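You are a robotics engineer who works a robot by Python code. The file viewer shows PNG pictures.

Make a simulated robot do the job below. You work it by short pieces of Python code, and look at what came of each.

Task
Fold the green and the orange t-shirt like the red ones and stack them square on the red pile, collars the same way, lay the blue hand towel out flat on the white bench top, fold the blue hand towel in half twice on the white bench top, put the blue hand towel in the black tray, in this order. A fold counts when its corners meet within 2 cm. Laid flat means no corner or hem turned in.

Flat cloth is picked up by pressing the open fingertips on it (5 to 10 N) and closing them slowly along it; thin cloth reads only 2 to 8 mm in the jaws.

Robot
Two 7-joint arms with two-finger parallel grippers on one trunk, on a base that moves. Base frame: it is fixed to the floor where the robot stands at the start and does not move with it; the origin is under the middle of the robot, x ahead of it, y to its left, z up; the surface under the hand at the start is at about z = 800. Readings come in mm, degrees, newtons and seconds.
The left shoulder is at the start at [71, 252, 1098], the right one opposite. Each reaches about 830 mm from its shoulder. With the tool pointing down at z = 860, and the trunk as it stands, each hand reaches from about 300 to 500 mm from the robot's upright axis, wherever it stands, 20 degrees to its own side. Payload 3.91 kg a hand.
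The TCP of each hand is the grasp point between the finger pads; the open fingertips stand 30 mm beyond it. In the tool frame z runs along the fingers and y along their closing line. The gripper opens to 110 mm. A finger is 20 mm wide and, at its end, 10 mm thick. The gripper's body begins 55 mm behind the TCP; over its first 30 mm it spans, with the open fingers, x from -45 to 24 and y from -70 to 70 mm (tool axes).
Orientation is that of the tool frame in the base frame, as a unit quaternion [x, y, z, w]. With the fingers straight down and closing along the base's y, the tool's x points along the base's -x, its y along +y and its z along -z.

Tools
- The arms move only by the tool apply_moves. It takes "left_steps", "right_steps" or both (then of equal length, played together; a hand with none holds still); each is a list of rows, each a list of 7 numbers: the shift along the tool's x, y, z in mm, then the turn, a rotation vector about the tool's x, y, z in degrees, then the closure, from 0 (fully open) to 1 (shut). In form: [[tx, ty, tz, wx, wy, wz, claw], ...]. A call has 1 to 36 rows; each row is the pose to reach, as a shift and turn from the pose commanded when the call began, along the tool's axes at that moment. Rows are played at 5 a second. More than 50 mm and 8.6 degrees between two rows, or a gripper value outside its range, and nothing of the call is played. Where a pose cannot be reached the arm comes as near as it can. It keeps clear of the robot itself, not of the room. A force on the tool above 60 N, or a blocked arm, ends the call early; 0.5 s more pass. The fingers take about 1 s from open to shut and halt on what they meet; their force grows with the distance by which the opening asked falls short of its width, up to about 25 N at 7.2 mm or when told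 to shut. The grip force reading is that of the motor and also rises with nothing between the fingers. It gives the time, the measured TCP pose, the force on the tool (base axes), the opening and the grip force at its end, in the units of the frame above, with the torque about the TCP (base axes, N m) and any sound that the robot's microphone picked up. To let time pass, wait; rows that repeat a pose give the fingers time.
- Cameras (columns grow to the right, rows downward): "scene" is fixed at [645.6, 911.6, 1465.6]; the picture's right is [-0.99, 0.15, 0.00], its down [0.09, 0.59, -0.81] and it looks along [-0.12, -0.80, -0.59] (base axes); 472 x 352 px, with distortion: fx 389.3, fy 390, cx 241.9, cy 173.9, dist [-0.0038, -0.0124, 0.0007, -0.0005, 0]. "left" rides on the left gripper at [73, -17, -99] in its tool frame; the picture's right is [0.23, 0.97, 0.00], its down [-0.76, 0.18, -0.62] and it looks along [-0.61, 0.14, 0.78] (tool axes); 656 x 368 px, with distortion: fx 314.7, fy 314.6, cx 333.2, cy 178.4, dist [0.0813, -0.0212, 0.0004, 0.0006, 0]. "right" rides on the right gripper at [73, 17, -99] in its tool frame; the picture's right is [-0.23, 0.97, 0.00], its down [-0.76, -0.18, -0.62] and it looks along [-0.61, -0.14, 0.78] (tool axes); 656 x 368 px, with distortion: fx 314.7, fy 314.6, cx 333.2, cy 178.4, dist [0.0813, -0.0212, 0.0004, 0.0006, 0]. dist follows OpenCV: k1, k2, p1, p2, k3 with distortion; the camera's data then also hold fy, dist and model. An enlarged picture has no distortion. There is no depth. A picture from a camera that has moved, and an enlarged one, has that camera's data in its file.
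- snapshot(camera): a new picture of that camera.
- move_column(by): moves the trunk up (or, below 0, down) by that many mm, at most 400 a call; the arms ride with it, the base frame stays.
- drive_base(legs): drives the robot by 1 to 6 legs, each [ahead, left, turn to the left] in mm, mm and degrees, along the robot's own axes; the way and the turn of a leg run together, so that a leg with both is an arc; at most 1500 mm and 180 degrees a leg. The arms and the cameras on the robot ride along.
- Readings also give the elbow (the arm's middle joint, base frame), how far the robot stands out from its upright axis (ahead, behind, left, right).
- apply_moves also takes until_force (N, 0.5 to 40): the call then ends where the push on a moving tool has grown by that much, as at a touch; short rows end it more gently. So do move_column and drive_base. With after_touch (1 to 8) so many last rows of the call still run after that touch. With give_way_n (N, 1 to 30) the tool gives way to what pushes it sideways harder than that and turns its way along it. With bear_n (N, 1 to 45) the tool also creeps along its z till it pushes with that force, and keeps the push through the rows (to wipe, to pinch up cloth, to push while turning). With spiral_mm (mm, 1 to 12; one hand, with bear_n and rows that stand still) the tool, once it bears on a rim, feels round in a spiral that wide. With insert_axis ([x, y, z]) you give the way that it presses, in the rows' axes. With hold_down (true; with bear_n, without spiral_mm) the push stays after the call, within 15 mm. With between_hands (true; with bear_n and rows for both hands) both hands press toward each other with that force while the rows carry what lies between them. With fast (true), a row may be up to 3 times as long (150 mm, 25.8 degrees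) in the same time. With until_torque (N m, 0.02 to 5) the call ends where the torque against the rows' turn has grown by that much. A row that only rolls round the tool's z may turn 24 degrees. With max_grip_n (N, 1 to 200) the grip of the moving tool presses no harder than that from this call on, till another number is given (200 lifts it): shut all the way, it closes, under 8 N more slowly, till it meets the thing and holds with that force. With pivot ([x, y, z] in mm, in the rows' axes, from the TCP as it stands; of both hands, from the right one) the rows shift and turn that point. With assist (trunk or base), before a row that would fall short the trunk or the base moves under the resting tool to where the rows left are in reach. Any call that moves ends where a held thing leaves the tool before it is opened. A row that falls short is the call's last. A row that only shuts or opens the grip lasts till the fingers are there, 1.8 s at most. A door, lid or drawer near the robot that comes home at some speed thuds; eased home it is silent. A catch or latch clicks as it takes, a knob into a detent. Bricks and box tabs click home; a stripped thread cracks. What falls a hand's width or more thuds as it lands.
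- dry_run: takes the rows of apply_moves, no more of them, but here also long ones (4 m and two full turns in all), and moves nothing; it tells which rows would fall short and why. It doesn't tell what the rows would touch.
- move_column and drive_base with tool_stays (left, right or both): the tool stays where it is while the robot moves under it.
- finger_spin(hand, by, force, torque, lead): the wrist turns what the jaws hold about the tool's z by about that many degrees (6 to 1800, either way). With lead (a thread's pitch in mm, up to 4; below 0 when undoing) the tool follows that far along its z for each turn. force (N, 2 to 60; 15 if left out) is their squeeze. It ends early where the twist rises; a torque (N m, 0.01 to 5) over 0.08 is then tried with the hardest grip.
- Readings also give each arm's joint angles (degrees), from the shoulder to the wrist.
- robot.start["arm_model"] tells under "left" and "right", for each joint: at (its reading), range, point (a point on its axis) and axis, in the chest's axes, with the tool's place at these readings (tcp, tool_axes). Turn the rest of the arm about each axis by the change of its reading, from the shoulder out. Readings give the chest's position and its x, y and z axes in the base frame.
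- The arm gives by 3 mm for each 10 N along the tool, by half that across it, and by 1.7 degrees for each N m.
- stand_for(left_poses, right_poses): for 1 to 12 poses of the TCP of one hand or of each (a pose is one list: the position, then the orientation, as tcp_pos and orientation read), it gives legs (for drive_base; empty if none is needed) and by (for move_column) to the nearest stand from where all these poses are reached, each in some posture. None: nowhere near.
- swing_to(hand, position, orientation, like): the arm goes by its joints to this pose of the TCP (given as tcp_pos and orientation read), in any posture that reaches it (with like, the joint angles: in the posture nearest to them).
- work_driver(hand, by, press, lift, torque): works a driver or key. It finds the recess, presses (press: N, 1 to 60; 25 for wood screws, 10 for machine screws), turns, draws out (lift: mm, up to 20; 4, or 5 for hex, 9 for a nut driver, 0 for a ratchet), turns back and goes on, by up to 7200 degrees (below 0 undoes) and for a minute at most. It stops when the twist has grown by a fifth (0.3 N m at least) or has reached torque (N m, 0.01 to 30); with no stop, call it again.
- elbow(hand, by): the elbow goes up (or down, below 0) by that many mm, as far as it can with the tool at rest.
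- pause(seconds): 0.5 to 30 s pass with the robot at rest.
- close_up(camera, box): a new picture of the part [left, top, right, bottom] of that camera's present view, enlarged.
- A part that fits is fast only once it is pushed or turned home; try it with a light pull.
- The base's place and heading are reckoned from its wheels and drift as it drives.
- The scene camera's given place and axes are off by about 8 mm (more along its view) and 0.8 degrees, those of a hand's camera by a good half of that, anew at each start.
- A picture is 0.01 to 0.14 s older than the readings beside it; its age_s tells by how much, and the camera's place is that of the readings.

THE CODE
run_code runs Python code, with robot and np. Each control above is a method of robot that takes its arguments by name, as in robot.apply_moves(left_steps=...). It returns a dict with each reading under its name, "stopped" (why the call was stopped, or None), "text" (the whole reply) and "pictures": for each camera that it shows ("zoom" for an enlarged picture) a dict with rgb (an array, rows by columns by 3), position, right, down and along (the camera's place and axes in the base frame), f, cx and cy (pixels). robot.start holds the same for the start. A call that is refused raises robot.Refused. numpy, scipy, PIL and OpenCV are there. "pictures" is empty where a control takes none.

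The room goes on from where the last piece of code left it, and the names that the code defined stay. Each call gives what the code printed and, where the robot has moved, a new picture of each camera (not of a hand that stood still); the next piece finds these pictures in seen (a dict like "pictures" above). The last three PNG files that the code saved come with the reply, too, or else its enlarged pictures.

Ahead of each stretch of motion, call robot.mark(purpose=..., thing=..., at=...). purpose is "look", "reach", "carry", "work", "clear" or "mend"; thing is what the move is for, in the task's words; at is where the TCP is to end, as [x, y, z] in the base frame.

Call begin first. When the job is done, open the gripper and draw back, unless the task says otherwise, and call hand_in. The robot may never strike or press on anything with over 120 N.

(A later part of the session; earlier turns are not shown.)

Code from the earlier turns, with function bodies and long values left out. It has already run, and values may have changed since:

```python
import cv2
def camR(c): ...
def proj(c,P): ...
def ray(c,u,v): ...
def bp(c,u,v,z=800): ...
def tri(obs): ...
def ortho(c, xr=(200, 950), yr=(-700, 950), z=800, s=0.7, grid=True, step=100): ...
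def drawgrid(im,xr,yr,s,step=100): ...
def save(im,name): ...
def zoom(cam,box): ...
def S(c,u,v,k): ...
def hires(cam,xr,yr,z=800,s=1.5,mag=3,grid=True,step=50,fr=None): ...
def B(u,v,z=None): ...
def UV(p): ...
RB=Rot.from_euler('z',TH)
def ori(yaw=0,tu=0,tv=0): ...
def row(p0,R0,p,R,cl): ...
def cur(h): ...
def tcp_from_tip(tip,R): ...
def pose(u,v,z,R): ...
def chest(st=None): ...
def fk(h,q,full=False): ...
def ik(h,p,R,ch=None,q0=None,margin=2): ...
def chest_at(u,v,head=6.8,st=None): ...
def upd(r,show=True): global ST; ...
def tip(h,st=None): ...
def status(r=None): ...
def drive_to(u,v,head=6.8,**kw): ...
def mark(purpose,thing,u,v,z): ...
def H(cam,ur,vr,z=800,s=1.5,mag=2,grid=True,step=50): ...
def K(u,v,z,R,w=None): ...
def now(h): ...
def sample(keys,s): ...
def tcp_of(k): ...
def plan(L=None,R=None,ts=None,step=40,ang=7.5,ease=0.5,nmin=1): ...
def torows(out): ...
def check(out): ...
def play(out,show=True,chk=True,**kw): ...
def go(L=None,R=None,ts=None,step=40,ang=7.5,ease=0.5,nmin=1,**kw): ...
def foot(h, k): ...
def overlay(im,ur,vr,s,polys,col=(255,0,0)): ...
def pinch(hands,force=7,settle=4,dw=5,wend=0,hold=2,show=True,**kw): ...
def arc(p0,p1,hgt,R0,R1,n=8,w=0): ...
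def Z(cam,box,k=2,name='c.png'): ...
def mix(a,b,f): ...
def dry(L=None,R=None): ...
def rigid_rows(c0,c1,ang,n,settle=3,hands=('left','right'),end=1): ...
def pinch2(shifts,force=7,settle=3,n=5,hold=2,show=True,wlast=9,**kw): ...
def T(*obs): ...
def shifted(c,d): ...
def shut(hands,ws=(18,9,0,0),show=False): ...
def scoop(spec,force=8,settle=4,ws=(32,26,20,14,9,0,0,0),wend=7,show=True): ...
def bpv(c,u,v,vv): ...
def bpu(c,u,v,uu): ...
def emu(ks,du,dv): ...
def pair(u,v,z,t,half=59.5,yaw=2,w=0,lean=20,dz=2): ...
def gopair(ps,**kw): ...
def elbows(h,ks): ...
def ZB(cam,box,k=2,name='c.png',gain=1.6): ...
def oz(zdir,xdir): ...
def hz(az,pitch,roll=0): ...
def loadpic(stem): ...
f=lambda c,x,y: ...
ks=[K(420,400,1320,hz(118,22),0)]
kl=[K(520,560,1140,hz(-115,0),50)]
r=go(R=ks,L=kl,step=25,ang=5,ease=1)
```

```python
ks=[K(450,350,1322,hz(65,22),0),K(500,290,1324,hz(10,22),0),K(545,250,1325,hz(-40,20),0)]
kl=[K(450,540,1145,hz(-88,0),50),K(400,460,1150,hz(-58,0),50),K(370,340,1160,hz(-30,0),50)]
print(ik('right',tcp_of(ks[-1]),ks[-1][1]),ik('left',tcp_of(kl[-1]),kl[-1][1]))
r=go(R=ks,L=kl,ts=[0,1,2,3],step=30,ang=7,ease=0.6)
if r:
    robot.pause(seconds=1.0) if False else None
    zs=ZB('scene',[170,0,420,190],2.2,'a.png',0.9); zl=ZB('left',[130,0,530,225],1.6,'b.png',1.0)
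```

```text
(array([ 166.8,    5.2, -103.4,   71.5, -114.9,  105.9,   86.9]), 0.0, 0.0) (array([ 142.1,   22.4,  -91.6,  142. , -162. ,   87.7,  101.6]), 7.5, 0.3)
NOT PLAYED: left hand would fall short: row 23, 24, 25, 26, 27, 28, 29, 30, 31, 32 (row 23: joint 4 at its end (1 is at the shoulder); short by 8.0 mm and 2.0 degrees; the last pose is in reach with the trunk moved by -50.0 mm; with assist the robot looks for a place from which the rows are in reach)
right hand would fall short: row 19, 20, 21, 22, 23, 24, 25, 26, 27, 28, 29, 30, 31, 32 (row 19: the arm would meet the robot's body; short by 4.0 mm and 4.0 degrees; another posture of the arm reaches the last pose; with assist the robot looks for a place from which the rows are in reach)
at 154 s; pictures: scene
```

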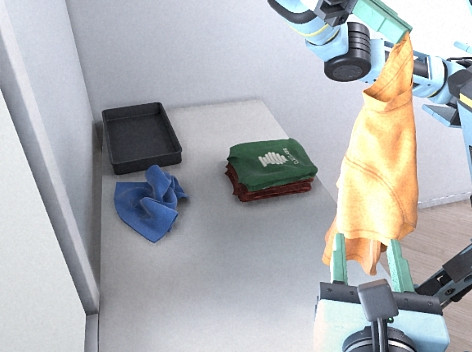

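```python
for (u,v,az) in ((640,290,-35),(640,250,-35),(660,270,-30),(620,230,-40)):
    ks=[K(510,360,1330,hz(65,22),0),K(610,310,1338,hz(12,20),0),K(u,v,1340,hz(az,18),0)]
    kl=[K(480,560,1150,hz(-90,0),50),K(460,490,1160,hz(-65,0),50),K(u-165,v+110,1175,hz(-40,0),50)]
    o=plan(L=kl,R=ks,ts=[0,1,2,3],step=30,ang=7,ease=0.6)
    print(u,v,az,len(o['left']),check(o)[:500])
```

```text
640 290 -35 31 every row is in reach
640 250 -35 31 every row is in reach
660 270 -30 31 every row is in reach
620 230 -40 31 every row is in reach
at 154 s; pictures: scene
```

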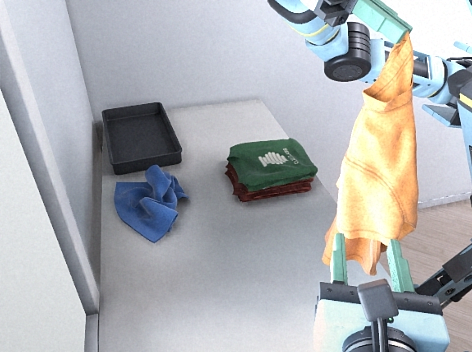

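```python
u,v,az=630,255,-40
ks=[K(510,360,1330,hz(65,22),0),K(605,305,1338,hz(12,20),0),K(u,v,1340,hz(az,18),0)]
kl=[K(480,560,1150,hz(-90,0),50),K(460,490,1160,hz(-65,0),50),K(u-165,v+110,1180,hz(-40,0),50)]
r=go(R=ks,L=kl,ts=[0,1,2,3],step=30,ang=7,ease=0.6)
if r:
    zs=ZB('scene',[130,0,380,190],2.2,'a.png',0.9); zl=ZB('left',[130,0,530,225],1.6,'b.png',1.0)
```

```text
t 161.2 stopped None base [-68.9 374.6] 6.8 chest z 1107.5
  left tip [ 464.7  366.  1181.3] dir [0.76, -0.65, 0.0] w 50.0 gf 0.2 F [-0.3, -0.5, -0.4] q [108.2, 33.6, -60.4, 129.4, -156.8, 57.7, 61.7]
  right tip [ 629.7  255.1 1339.2] dir [0.73, -0.61, -0.31] w 2.4 gf 25.1 F [0.0, -0.6, -1.0] q [154.1, -5.6, -91.7, 41.4, -136.6, 98.0, 69.8]
  > left joints allow a turn about the tool's z of: [260.0, -170.0]
  > right joints allow a turn about the tool's z of: [110.0, -240.0]
at 162 s; pictures: scene, right, left, a.png, b.png
```

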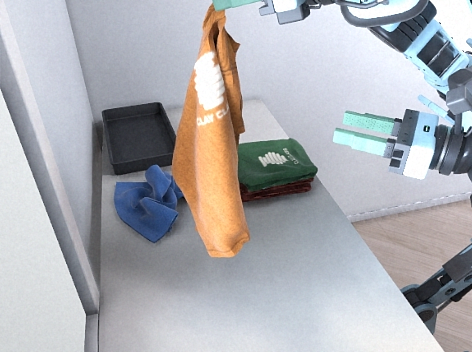

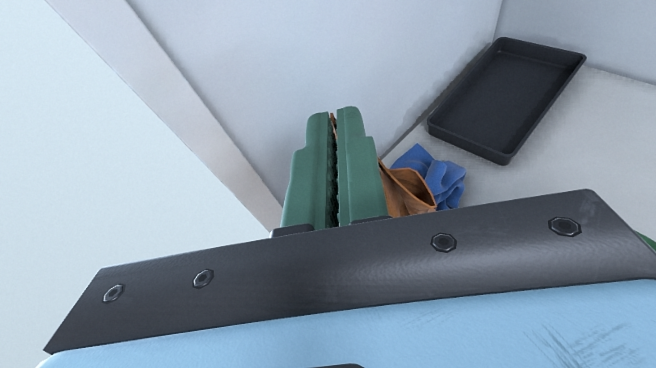

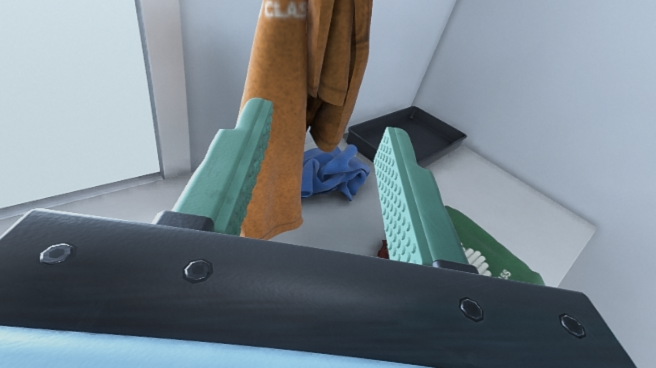

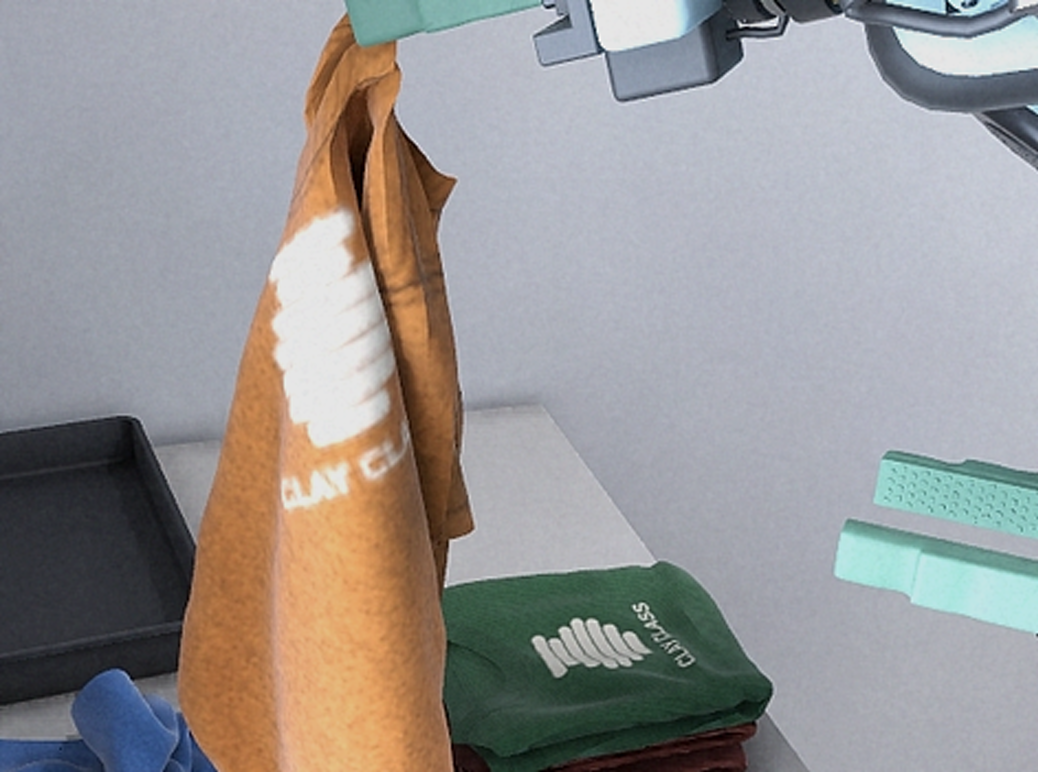

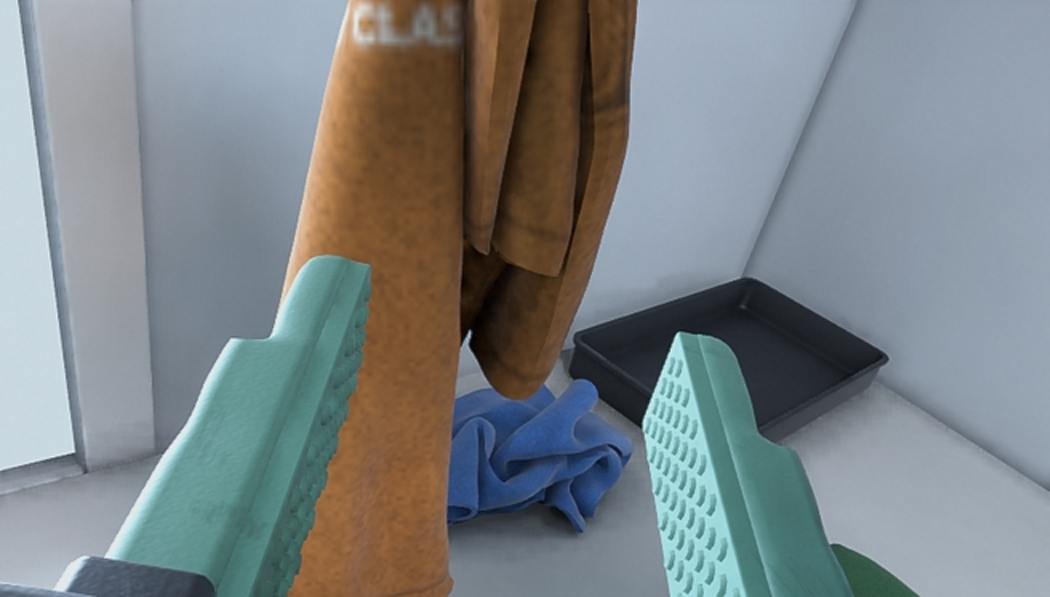

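```python
zs=ZB('scene',[190,20,290,150],2.4,'a.png',1.3); zl=ZB('left',[270,0,410,160],2.2,'b.png',2.0); zr=ZB('right',[340,130,470,220],1.5,'c.png',1.5)
print(zs['rgb'].shape,zl['rgb'].shape)
```

```text
(351, 472, 3) (373, 656, 3)
at 163 s; pictures: a.png, b.png, c.png
```

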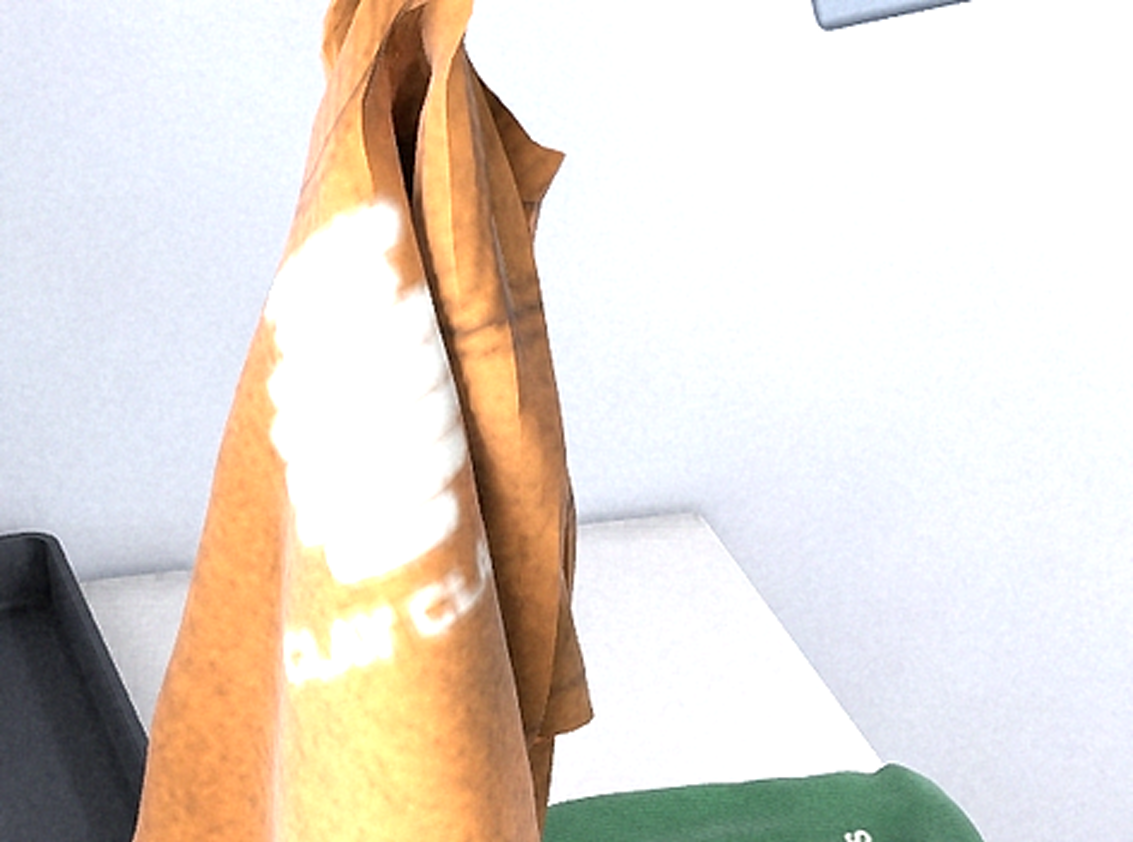

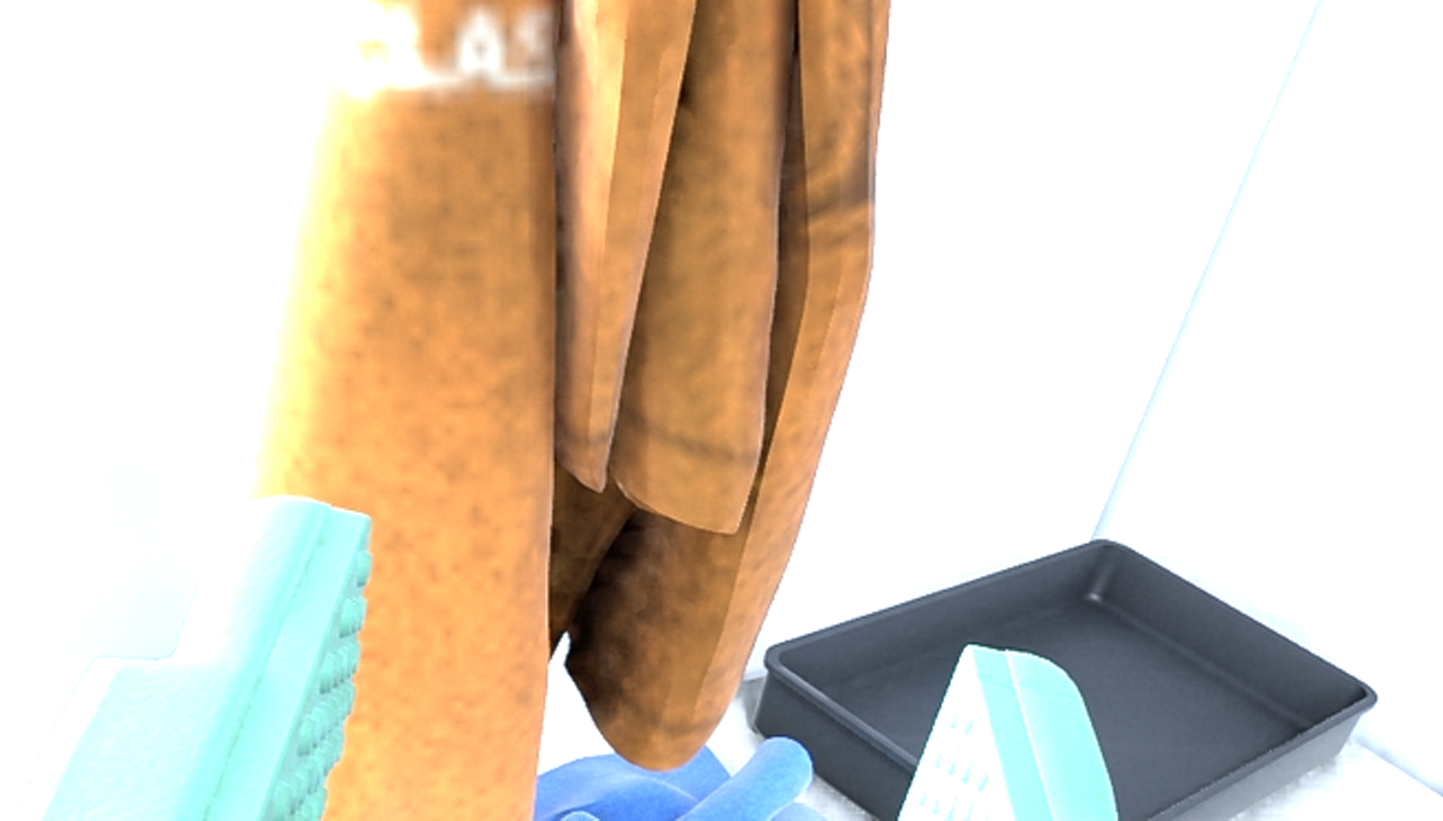

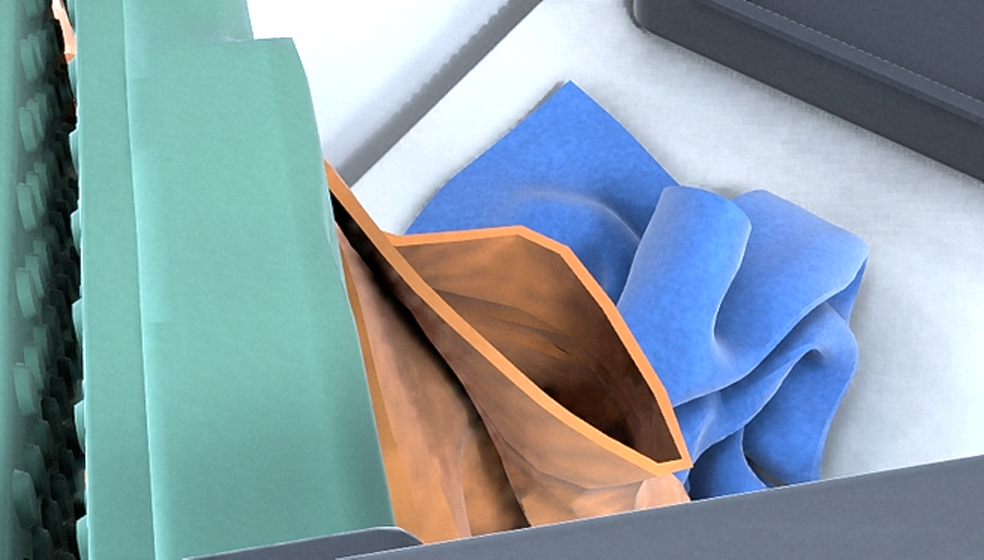

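```python
print('collar tip',T((zs,563,153,2.4),(zr,688,465,1.5)))
print('near sleeve tip',T((zs,592,716,2.4),(zl,740,532,2.2)))
print('near sleeve tip2',T((zs,535,737,2.4),(zl,603,490,2.2)))
for y in (500,540,580,620): print('seam',y,T((zs,572,y,2.4),(zl,840,222,2.2)))
p=UV(zl['position']); d=UV(ray(*S(zl,840,222,2.2)))
for t in (260,280,300,320,340,360): 
    P=p+t*d; print(t,P,proj(zs,B(*P))*2.4)
print(UV(proj(zs,B(*tip('right')))) if False else proj(robot.snapshot(camera='scene')['pictures']['scene'],np.array([B(*tip('right')),B(*tip('left'))])))
```

```text
collar tip (array([ 590.2,  224.6, 1266.4]), [1.8, 1.8])
near sleeve tip (array([ 583.3,  232.9, 1113.1]), [2.9, 2.9])
near sleeve tip2 (array([ 604. ,  250.9, 1116.5]), [0.1, 0.1])
seam 500 (array([ 586.4,  225.1, 1174.1]), [1.4, 1.4])
seam 540 (array([ 587. ,  227.6, 1169.4]), [6.7, 6.7])
seam 580 (array([ 587.4,  230.4, 1164.9]), [12.0, 12.0])
seam 620 (array([ 587.9,  233.5, 1160.5]), [17.3, 17.3])
260 [ 544.1  273.1 1191.2] [782.3 491.3]
280 [ 556.8  258.4 1186.4] [716.  490.4]
300 [ 569.5  243.8 1181.7] [652.1 489.6]
320 [ 582.2  229.1 1176.9] [590.4 488.8]
340 [ 595.   214.5 1172.1] [530.7 488.1]
360 [ 607.7  199.8 1167.3] [473.  487.3]
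[[216.4  -0. ]
 [342.8 121.5]]
at 163 s; pictures: none, as the robot has not moved
```

```python
zl0=zl
kl=[K(528,250,1195,hz(-25,0),30)]
r=go(L=kl,step=25,ease=1)
if r:
    zl=ZB('left',[230,0,470,135],2,'b.png',1.7); zs=ZB('scene',[190,20,330,150],2,'a.png',1.2)
```

```text
NOT PLAYED: left hand would fall short: row 5 (row 5: joint 5 at its end (1 is at the shoulder); short by 17.0 mm and 2.0 degrees; another posture of the arm reaches the last pose; with assist the robot looks for a place from which the rows are in reach)
at 163 s; pictures: scene
```

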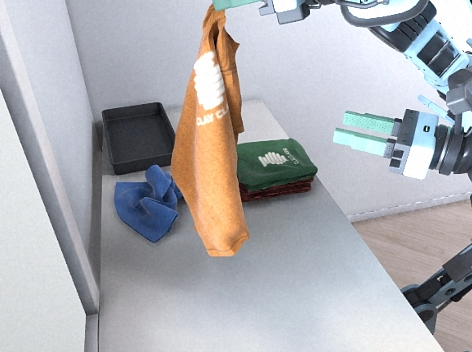

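```python
for az,p in ((-25,10),(-25,18),(-32,10),(-32,15),(-38,8)):
    d=np.array([np.cos(np.radians(az))*np.cos(np.radians(p)),np.sin(np.radians(az))*np.cos(np.radians(p)),-np.sin(np.radians(p))]); G=np.array([586,225,1176.])
    o=plan(L=[K(*(G-60*d),hz(az,p),30),K(*(G+22*d),hz(az,p),30)],step=25,ease=0.5)
    print(az,p,check(o)[:250])
```

```text
-25 10 every row is in reach
-25 18 left hand would fall short: row 6, 7, 8, 9, 10, 11 (row 6: the arm would meet the other arm; short by 16.0 mm and 3.0 degrees; another posture of the arm reaches the last pose; with assist the robot looks for a place from which the rows are in reach)
-32 10 every row is in reach
-32 15 every row is in reach
-38 8 every row is in reach
at 163 s; pictures: scene
```

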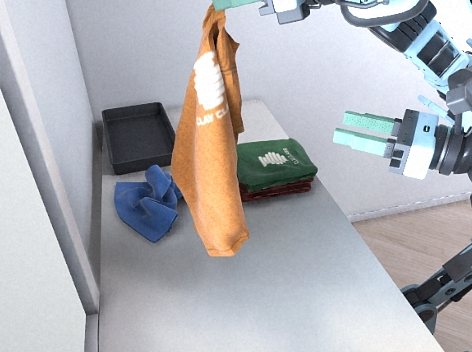

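```python
def dvec(az,p): return np.array([np.cos(np.radians(az))*np.cos(np.radians(p)),np.sin(np.radians(az))*np.cos(np.radians(p)),-np.sin(np.radians(p))])
G=np.array([586,225,1176.])
r=go(L=[K(*(G-55*dvec(-25,10)),hz(-25,10),30)],step=25,ease=1)
if r:
    zl=ZB('left',[230,0,470,135],2,'b.png',1.7); zs=ZB('scene',[190,20,330,150],2,'a.png',1.2)
```

```text
t 165.1 stopped None base [-68.9 374.6] 6.8 chest z 1107.7
  left tip [ 537.7  248.  1184.9] dir [0.9, -0.41, -0.17] w 28.8 gf 0.2 F [-0.3, -0.4, -0.3] q [118.5, 3.9, -66.8, 99.0, -160.5, 76.5, 63.1]
  right tip [ 629.8  255.5 1339.3] dir [0.73, -0.61, -0.31] w 2.4 gf 24.8 F [-0.1, -0.5, -0.9] q [154.0, -5.5, -91.7, 41.6, -136.5, 98.0, 69.9]
  > left joints allow a turn about the tool's z of: [290.0, -110.0]
at 165 s; pictures: scene, left, b.png, a.png
```

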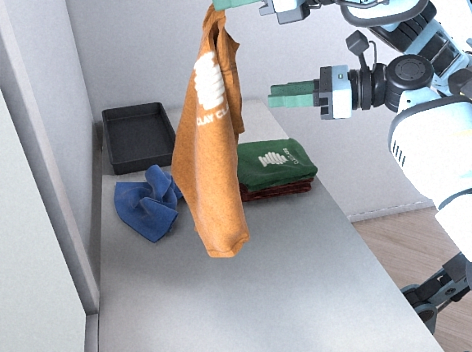

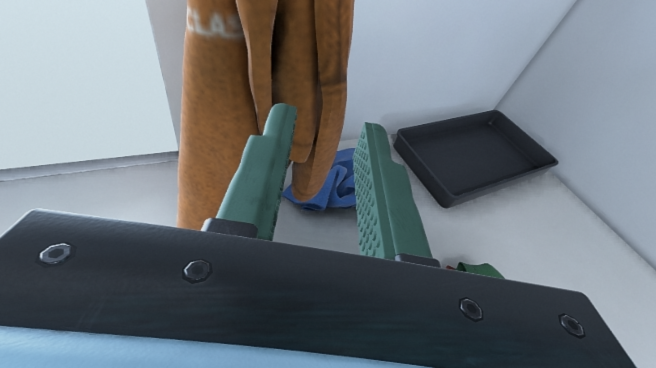

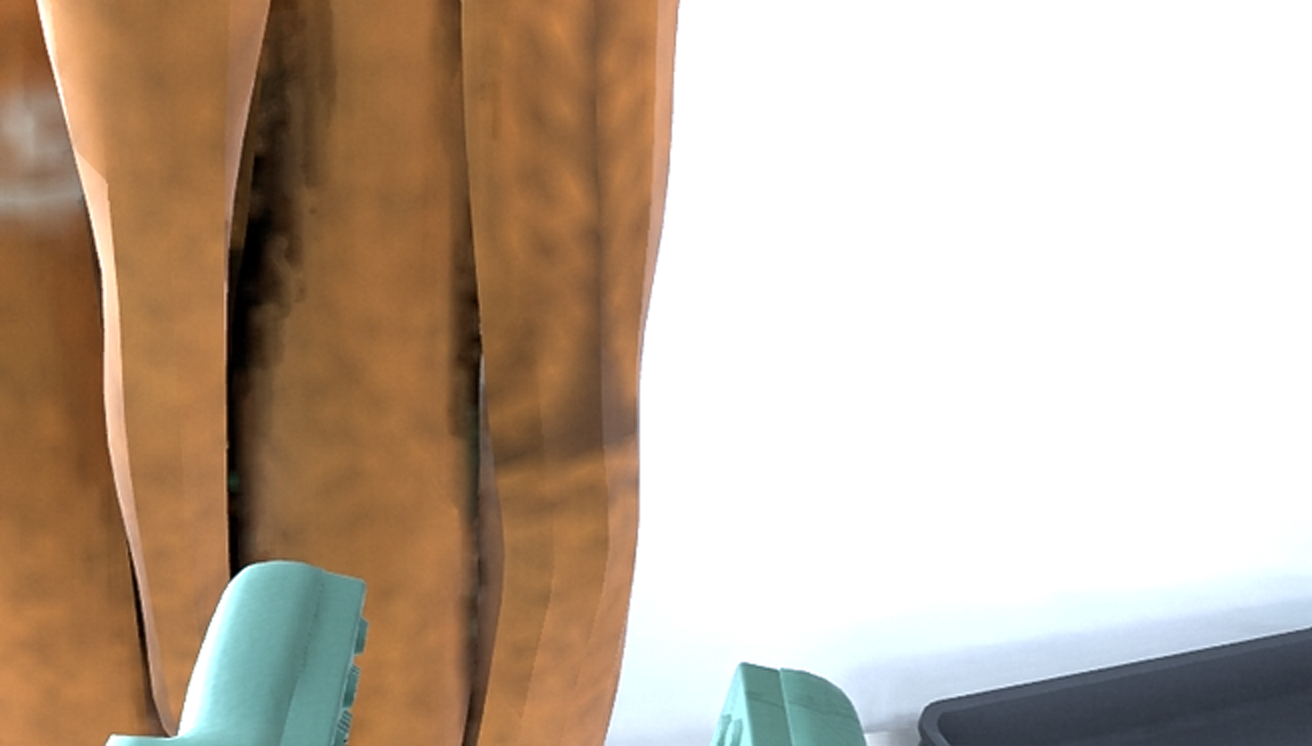

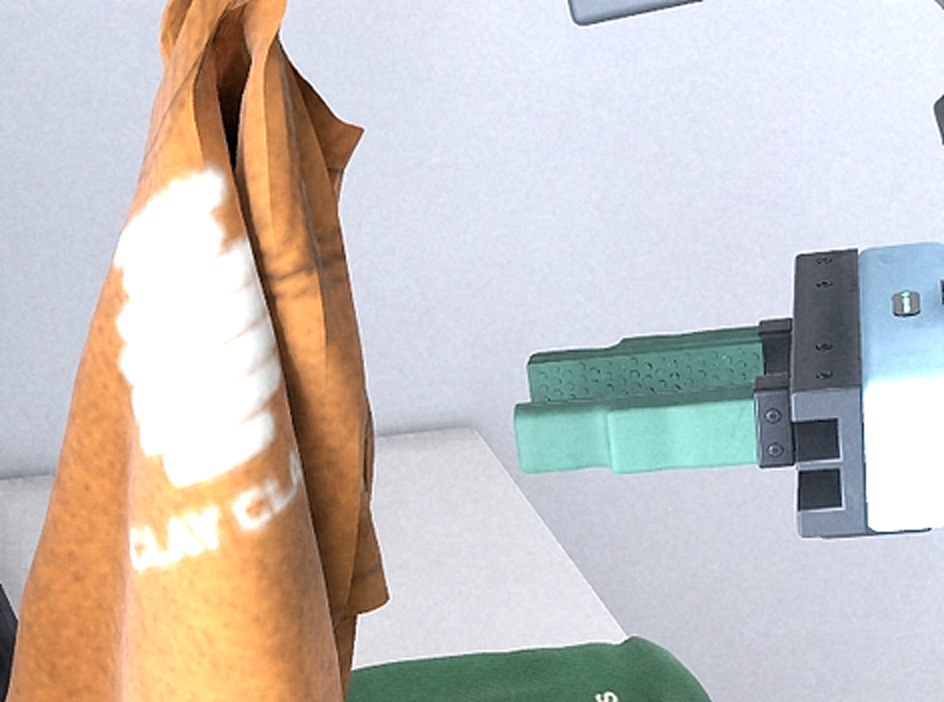

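```python
for a,b in (((600,452),(852,212)),((500,470),(806,222)),((638,430),(874,205))):
    P,e=T((zl,*a,2),(zl0,*b,2.2)); p,R,_=now('left'); print(P,e,'in tool',R.inv().apply(B(*P)-B(*p)))
P,e=T((zl,460,745,2),(zl0,740,532,2.2)); print(P,e)
cl=robot.snapshot(camera='left')['pictures']['left']; P,e=tri([(cl,304,163),S(zl0,740,532,2.2)]); print('near cuff tip',UV(P),e,R.inv().apply(P-B(*p)))
```

```text
[ 585.6  223.2 1177.7] [0.3, 0.3] in tool [ 2.1  2.7 54.3]
[ 585.3  234.8 1176. ] [0.3, 0.3] in tool [-0.4 -7.7 49.6]
[ 585.5  218.8 1179.6] [1.0, 1.0] in tool [ 4.4  6.7 55.7]
[ 603.1  217.  1109.8] [6.9, 6.9]
near cuff tip [ 577.   238.9 1120.1] [0.2, 0.2] [-57.1  -7.9  50. ]
at 165 s; pictures: none, as the robot has not moved
```

```python
def tool_move(h,dx,dy,dz,w=None,R=None):
    p,R0,w0=now(h); return K(*(p+RB.inv().apply(R0.apply([dx,dy,dz]))),R or R0,w0 if w is None else w)
mark('reach','orange t-shirt: other shoulder',578,225,1178)
r=go(L=[tool_move('left',2,4,40),tool_move('left',2,5,76)],step=12,ease=0.6)
if r:
    zl=ZB('left',[230,20,470,190],1.6,'b.png',1.7); zs=ZB('scene',[190,20,330,150],2,'a.png',1.2)
```

```text
t 167.7 stopped None base [-68.9 374.6] 6.8 chest z 1107.0
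  left tip [ 603.3  212.2 1174.2] dir [0.89, -0.41, -0.17] w 28.8 gf 0.0 F [-0.2, -0.5, -0.2] q [122.2, -1.8, -72.3, 79.5, -159.2, 62.6, 63.9]
  right tip [ 629.7  255.2 1339.5] dir [0.73, -0.61, -0.31] w 2.4 gf 24.2 F [-0.1, -0.6, -1.0] q [154.2, -5.7, -91.6, 41.1, -136.5, 97.9, 69.6]
  > left joints allow a turn about the tool's z of: [170.0, -110.0]
at 168 s; pictures: scene, left, b.png, a.png
```

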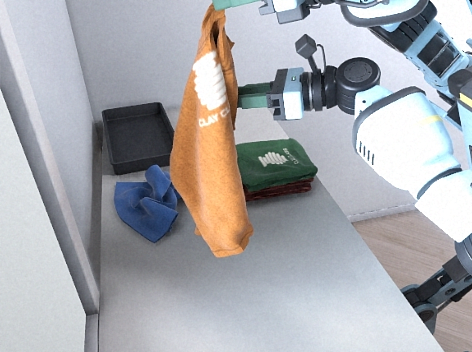

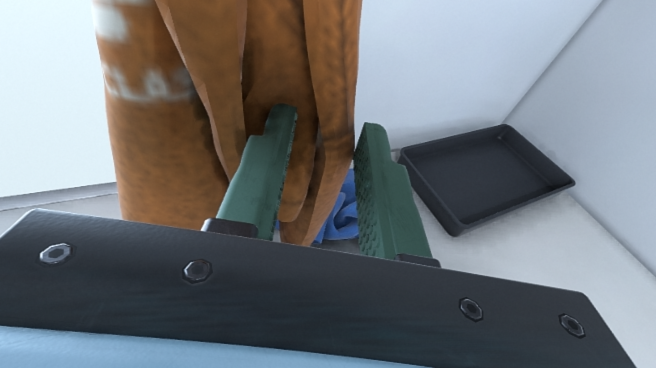

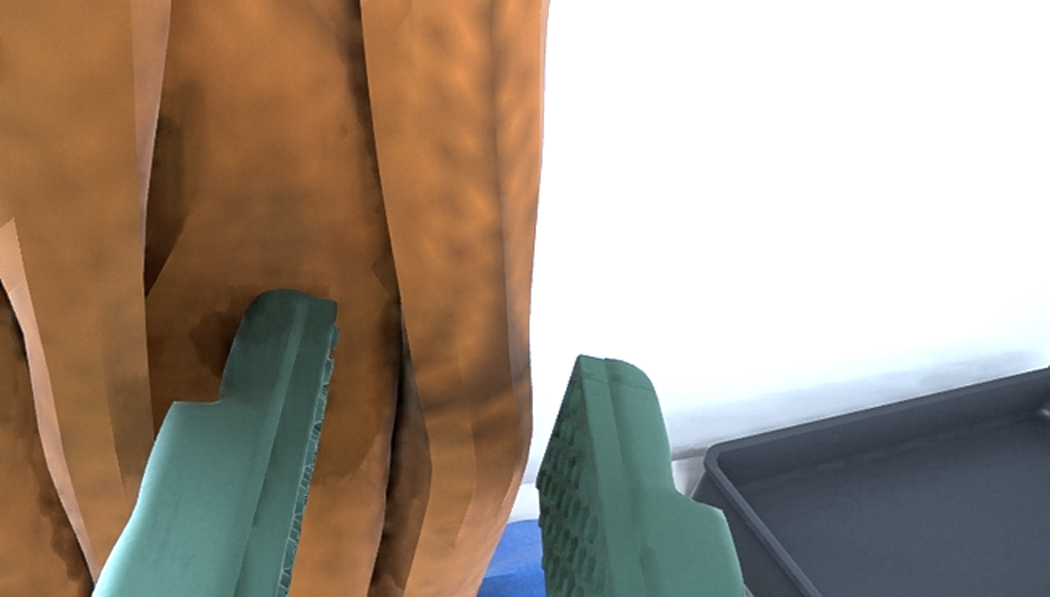

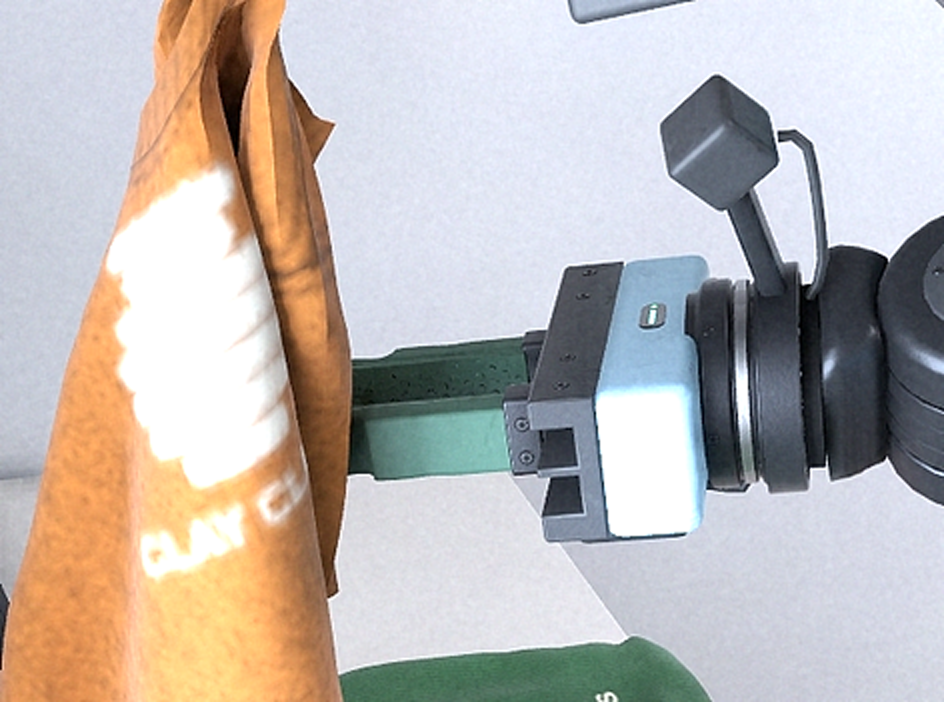

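```python
def intool(h,c,u,v,k,axis,val):
    p,R,_=now(h); o=R.inv().apply(c['position']-B(*p)); d=R.inv().apply(ray(*S(c,u,v,k))); t=(val-o[axis])/d[axis]; return o+t*d
print('seam',intool('left',zl,505,378,1.6,0,1),intool('left',zl,420,400,1.6,0,-1))
zl2=ZB('left',[250,120,400,260],1.6,'b.png',1.7)
```

```text
seam [1.  4.2 4.3] [-1.  -6.8 -2.4]
at 170 s; pictures: b.png
```

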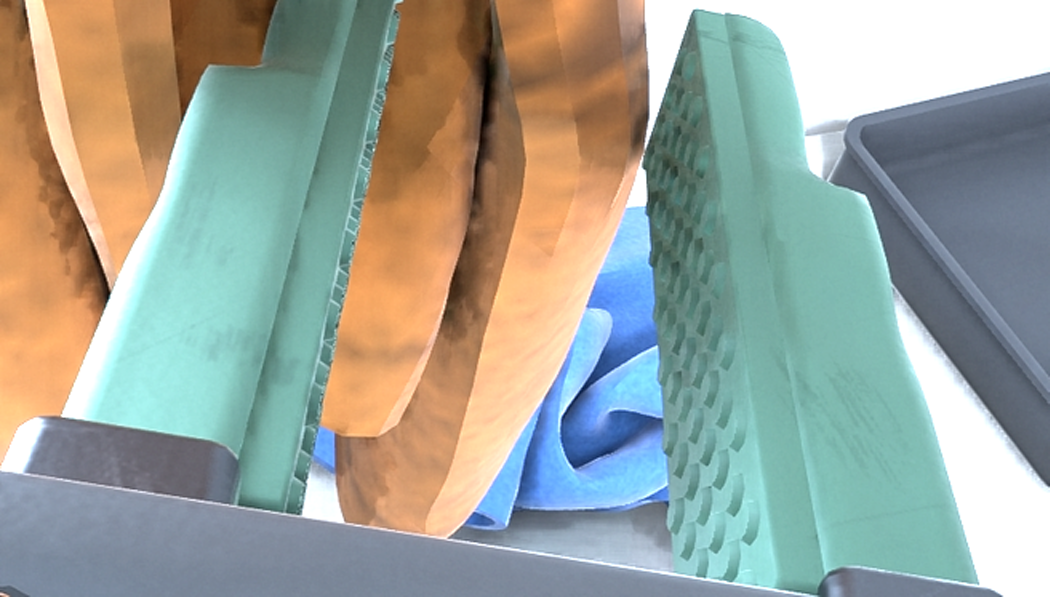

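```python
save(cv2.resize(cv2.convertScaleAbs(cl['rgb'][60:220,240:380],alpha=1.8),None,fx=6,fy=6,interpolation=cv2.INTER_CUBIC),'a.png')
print('far cuff bottom',[UV(x) if i==0 else x for i,x in enumerate(tri([(cl,306,200),S(zl0,655,768,2.2)]))])
print('far cuff seam edge',[UV(x) if i==0 else x for i,x in enumerate(tri([(cl,316,190),S(zl0,700,722,2.2)]))])
```

```text
far cuff bottom [array([ 599.8,  217.3, 1042.1]), [1.5, 1.5]]
far cuff seam edge [array([ 598.7,  209.2, 1055. ]), [0.2, 0.2]]
at 170 s; pictures: a.png
```

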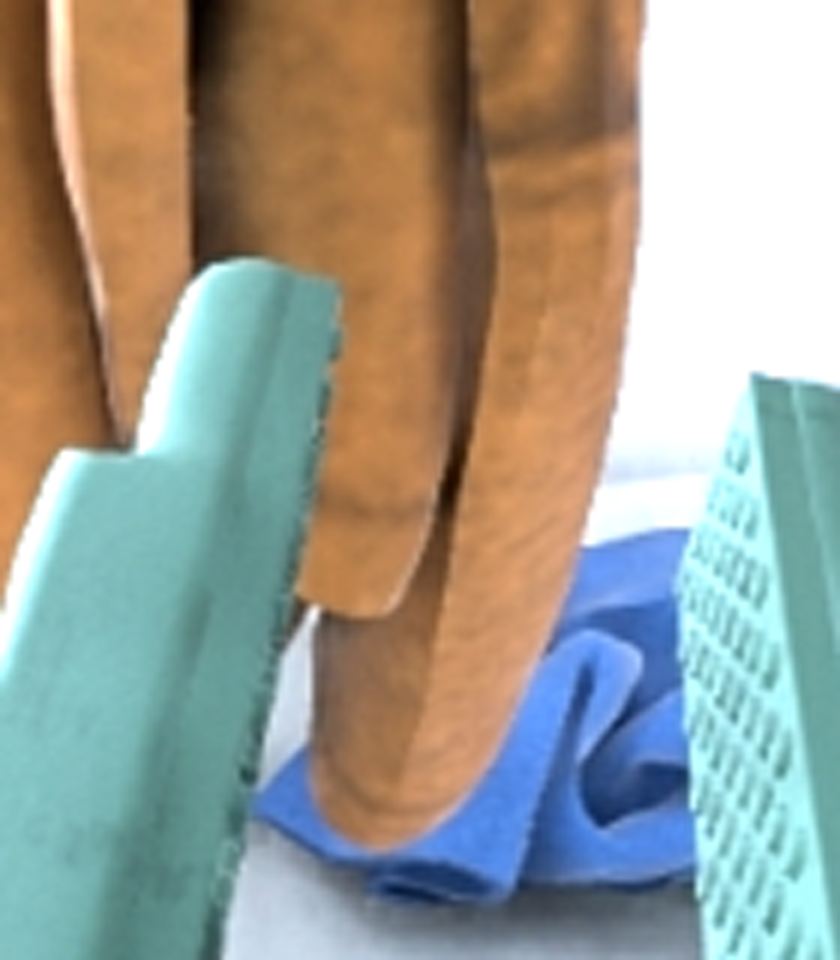

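```python
mark('mend','orange t-shirt: other shoulder',585,205,1090)
d=dvec(-25,0); yv=np.array([-np.sin(np.radians(25)),-np.cos(np.radians(25)),0]); E0=np.array([593,217,1083.])
ks=[tool_move('left',0,0,-42,36),K(*(E0-32*d+[0,0,12]),hz(-25,12),52),K(*(E0-10*d),hz(-25,13),52),K(*(E0+27*d),hz(-25,13),52)]
r=go(L=ks,step=18,ease=0.6)
if r: zl=ZB('left',[200,0,480,200],1.6,'b.png',1.7); zs=ZB('scene',[170,40,330,190],2,'a.png',1.2)
```

```text
t 174.1 stopped None base [-68.9 374.6] 6.8 chest z 1107.3
  left tip [ 618.7  206.3 1083. ] dir [0.88, -0.41, -0.22] w 52.8 gf 0.1 F [-0.4, -0.8, -0.4] q [118.0, -1.5, -81.4, 77.5, -162.8, 57.3, 71.5]
  right tip [ 629.8  255.2 1339.4] dir [0.73, -0.61, -0.31] w 2.4 gf 25.0 F [-0.1, -0.7, -1.0] q [154.1, -5.7, -91.7, 41.2, -136.5, 97.9, 69.7]
  > left joints allow a turn about the tool's z of: [130.0, -100.0]
at 174 s; pictures: scene, left, b.png, a.png
```

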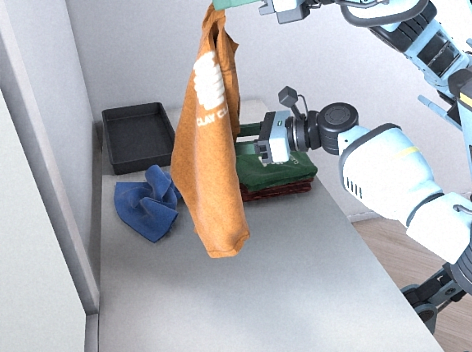

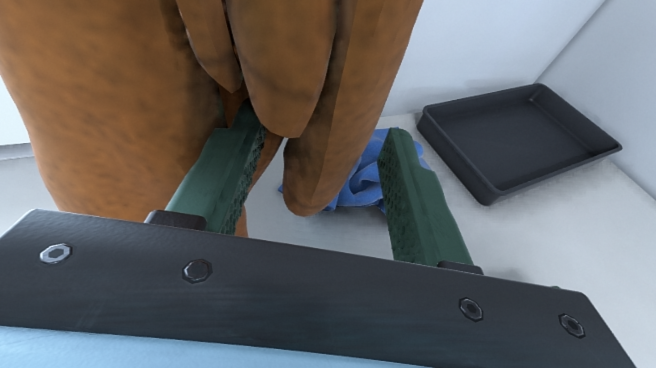

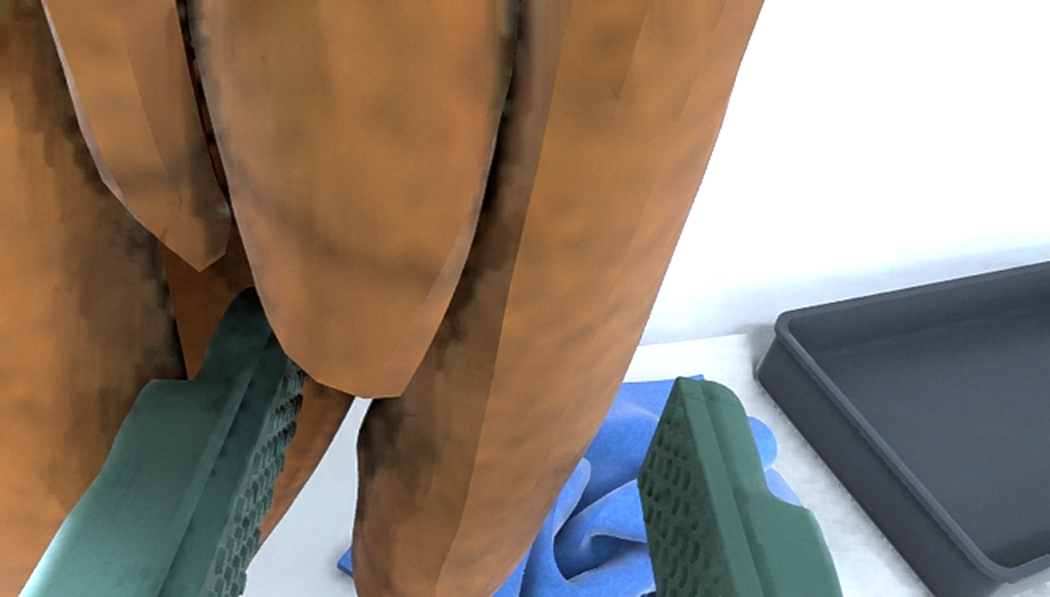

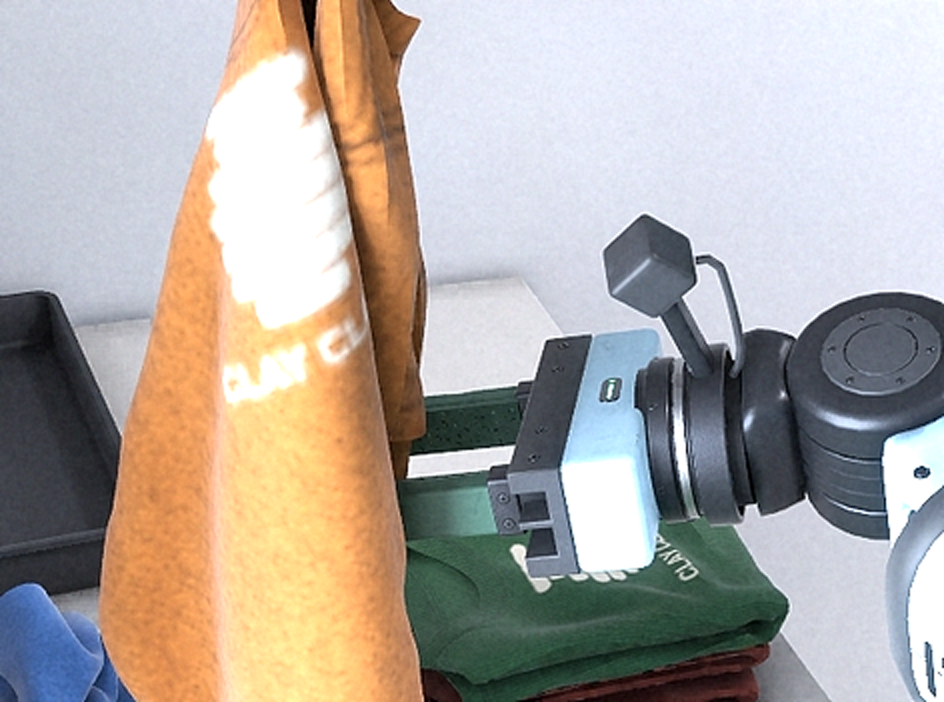

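```python
p=tip('left')
ks=[K(*(p+14*yv),hz(-28,14),38),K(*(p+28*yv+[0,0,8]-2*d),hz(-30,14),32),K(*(p+28*yv+[0,0,50]-5*d),hz(-30,12),32),K(*(p+23*yv+[0,0,92]-8*d),hz(-30,10),32)]
r=go(L=ks,step=9,ease=0.4)
if r: zl=ZB('left',[200,0,480,200],1.6,'b.png',1.7); zs=ZB('scene',[170,20,330,170],2,'a.png',1.2)
```

```text
t 182.0 stopped None base [-68.8 374.6] 6.8 chest z 1108.2
  left tip [ 601.4  188.4 1175.2] dir [0.85, -0.5, -0.17] w 32.8 gf 0.1 F [-0.2, -0.7, -0.2] q [125.6, -2.2, -76.7, 76.5, -154.1, 54.7, 64.7]
  right tip [ 629.8  255.3 1339.3] dir [0.73, -0.61, -0.31] w 2.4 gf 24.5 F [0.0, -0.7, -0.7] q [154.0, -5.7, -91.7, 41.3, -136.5, 97.9, 69.8]
  > left joints allow a turn about the tool's z of: [150.0, -120.0]
at 182 s; pictures: scene, left, b.png, a.png
```

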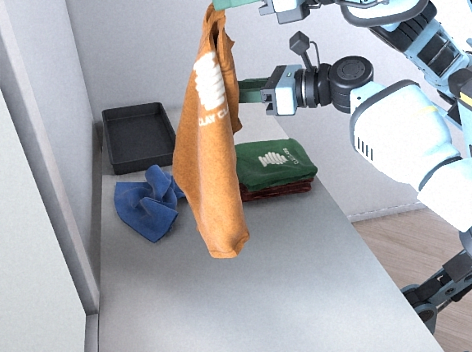

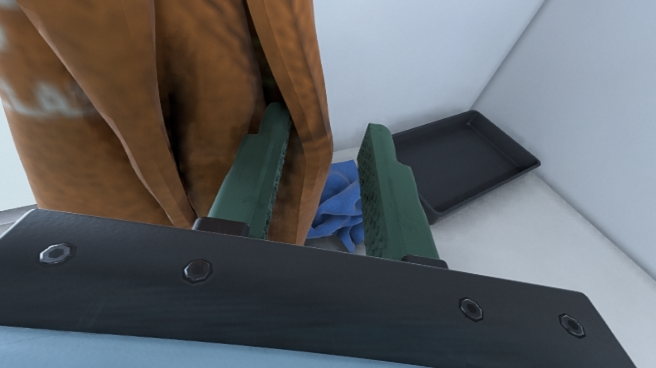

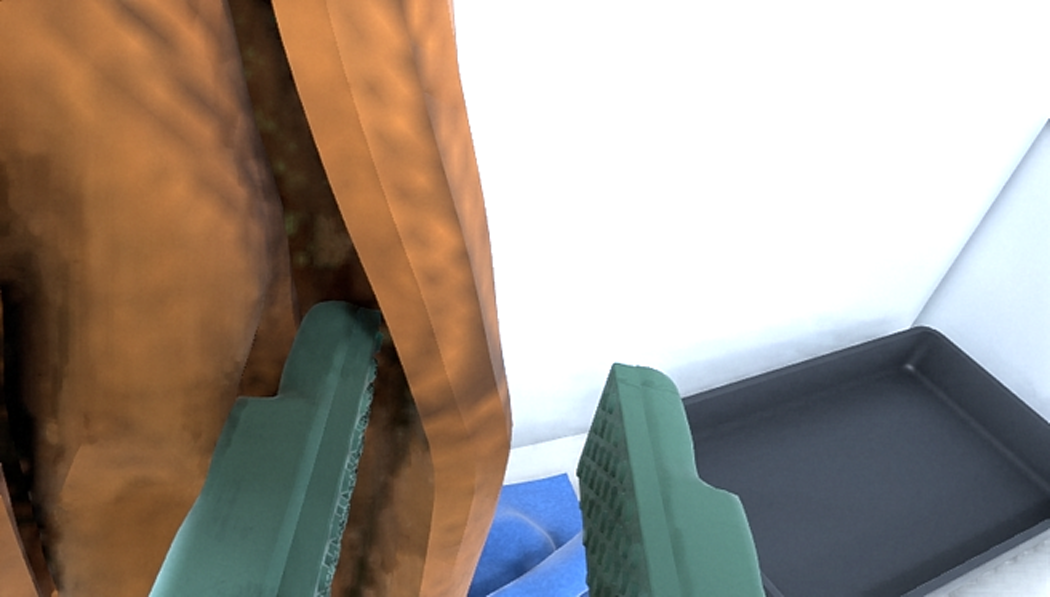

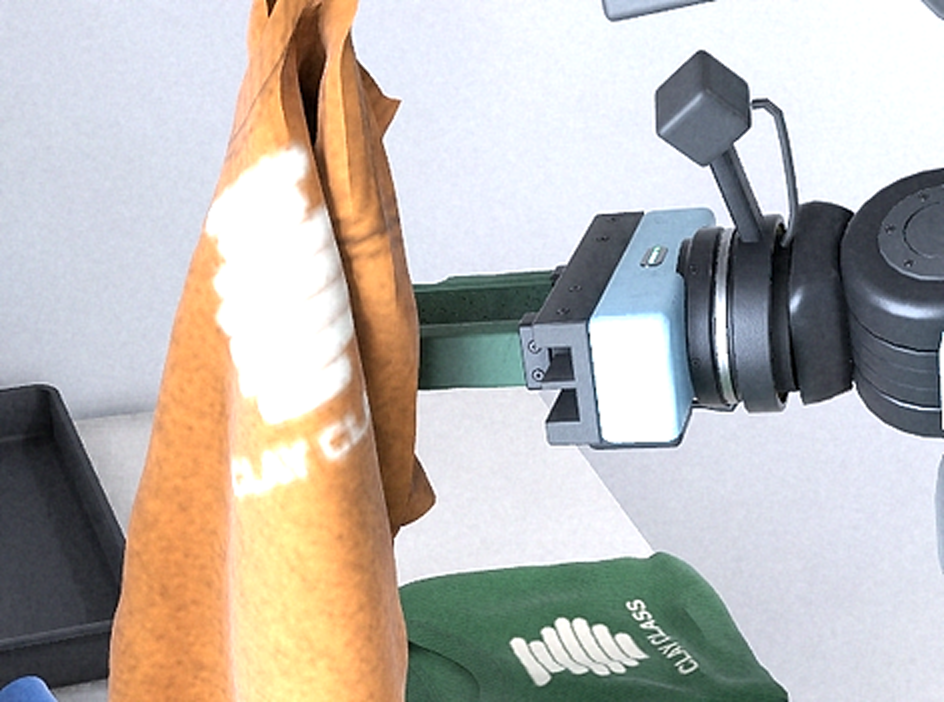

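```python
print(intool('left',zl,468,420,1.6,1,-5),intool('left',zl,468,420,1.6,0,0),intool('left',zl,468,420,1.6,0,5))
p,R,_=now('left')
o={'left':[tool_move('left',0,0,5,32),tool_move('left',0,-2,7,24),tool_move('left',0,-4,7,16),tool_move('left',0,-5,7,9),tool_move('left',0,-5,7,0),tool_move('left',0,-5,7,0),tool_move('left',0,-5,7,0),tool_move('left',0,-5,7,0)]}
r=play(o)
zl=ZB('left',[200,0,480,200],1.6,'b.png',1.7)
```

```text
[-8.4 -5.   3.9] [ 0.  -6.3 -9.7] [  5.   -7.1 -17.9]
t 186.8 stopped None base [-68.9 374.6] 6.8 chest z 1108.2
  left tip [ 609.9  189.4 1173.7] dir [0.85, -0.49, -0.18] w 2.4 gf 23.6 F [-0.3, -0.5, -0.1] q [125.4, -2.5, -76.7, 74.6, -153.8, 53.3, 63.9]
  right tip [ 629.8  255.4 1339.3] dir [0.73, -0.61, -0.31] w 2.4 gf 25.5 F [0.1, -0.8, -0.7] q [154.0, -5.7, -91.7, 41.3, -136.5, 97.9, 69.8]
  > left joints allow a turn about the tool's z of: [150.0, -120.0]
at 187 s; pictures: scene, left, b.png
```

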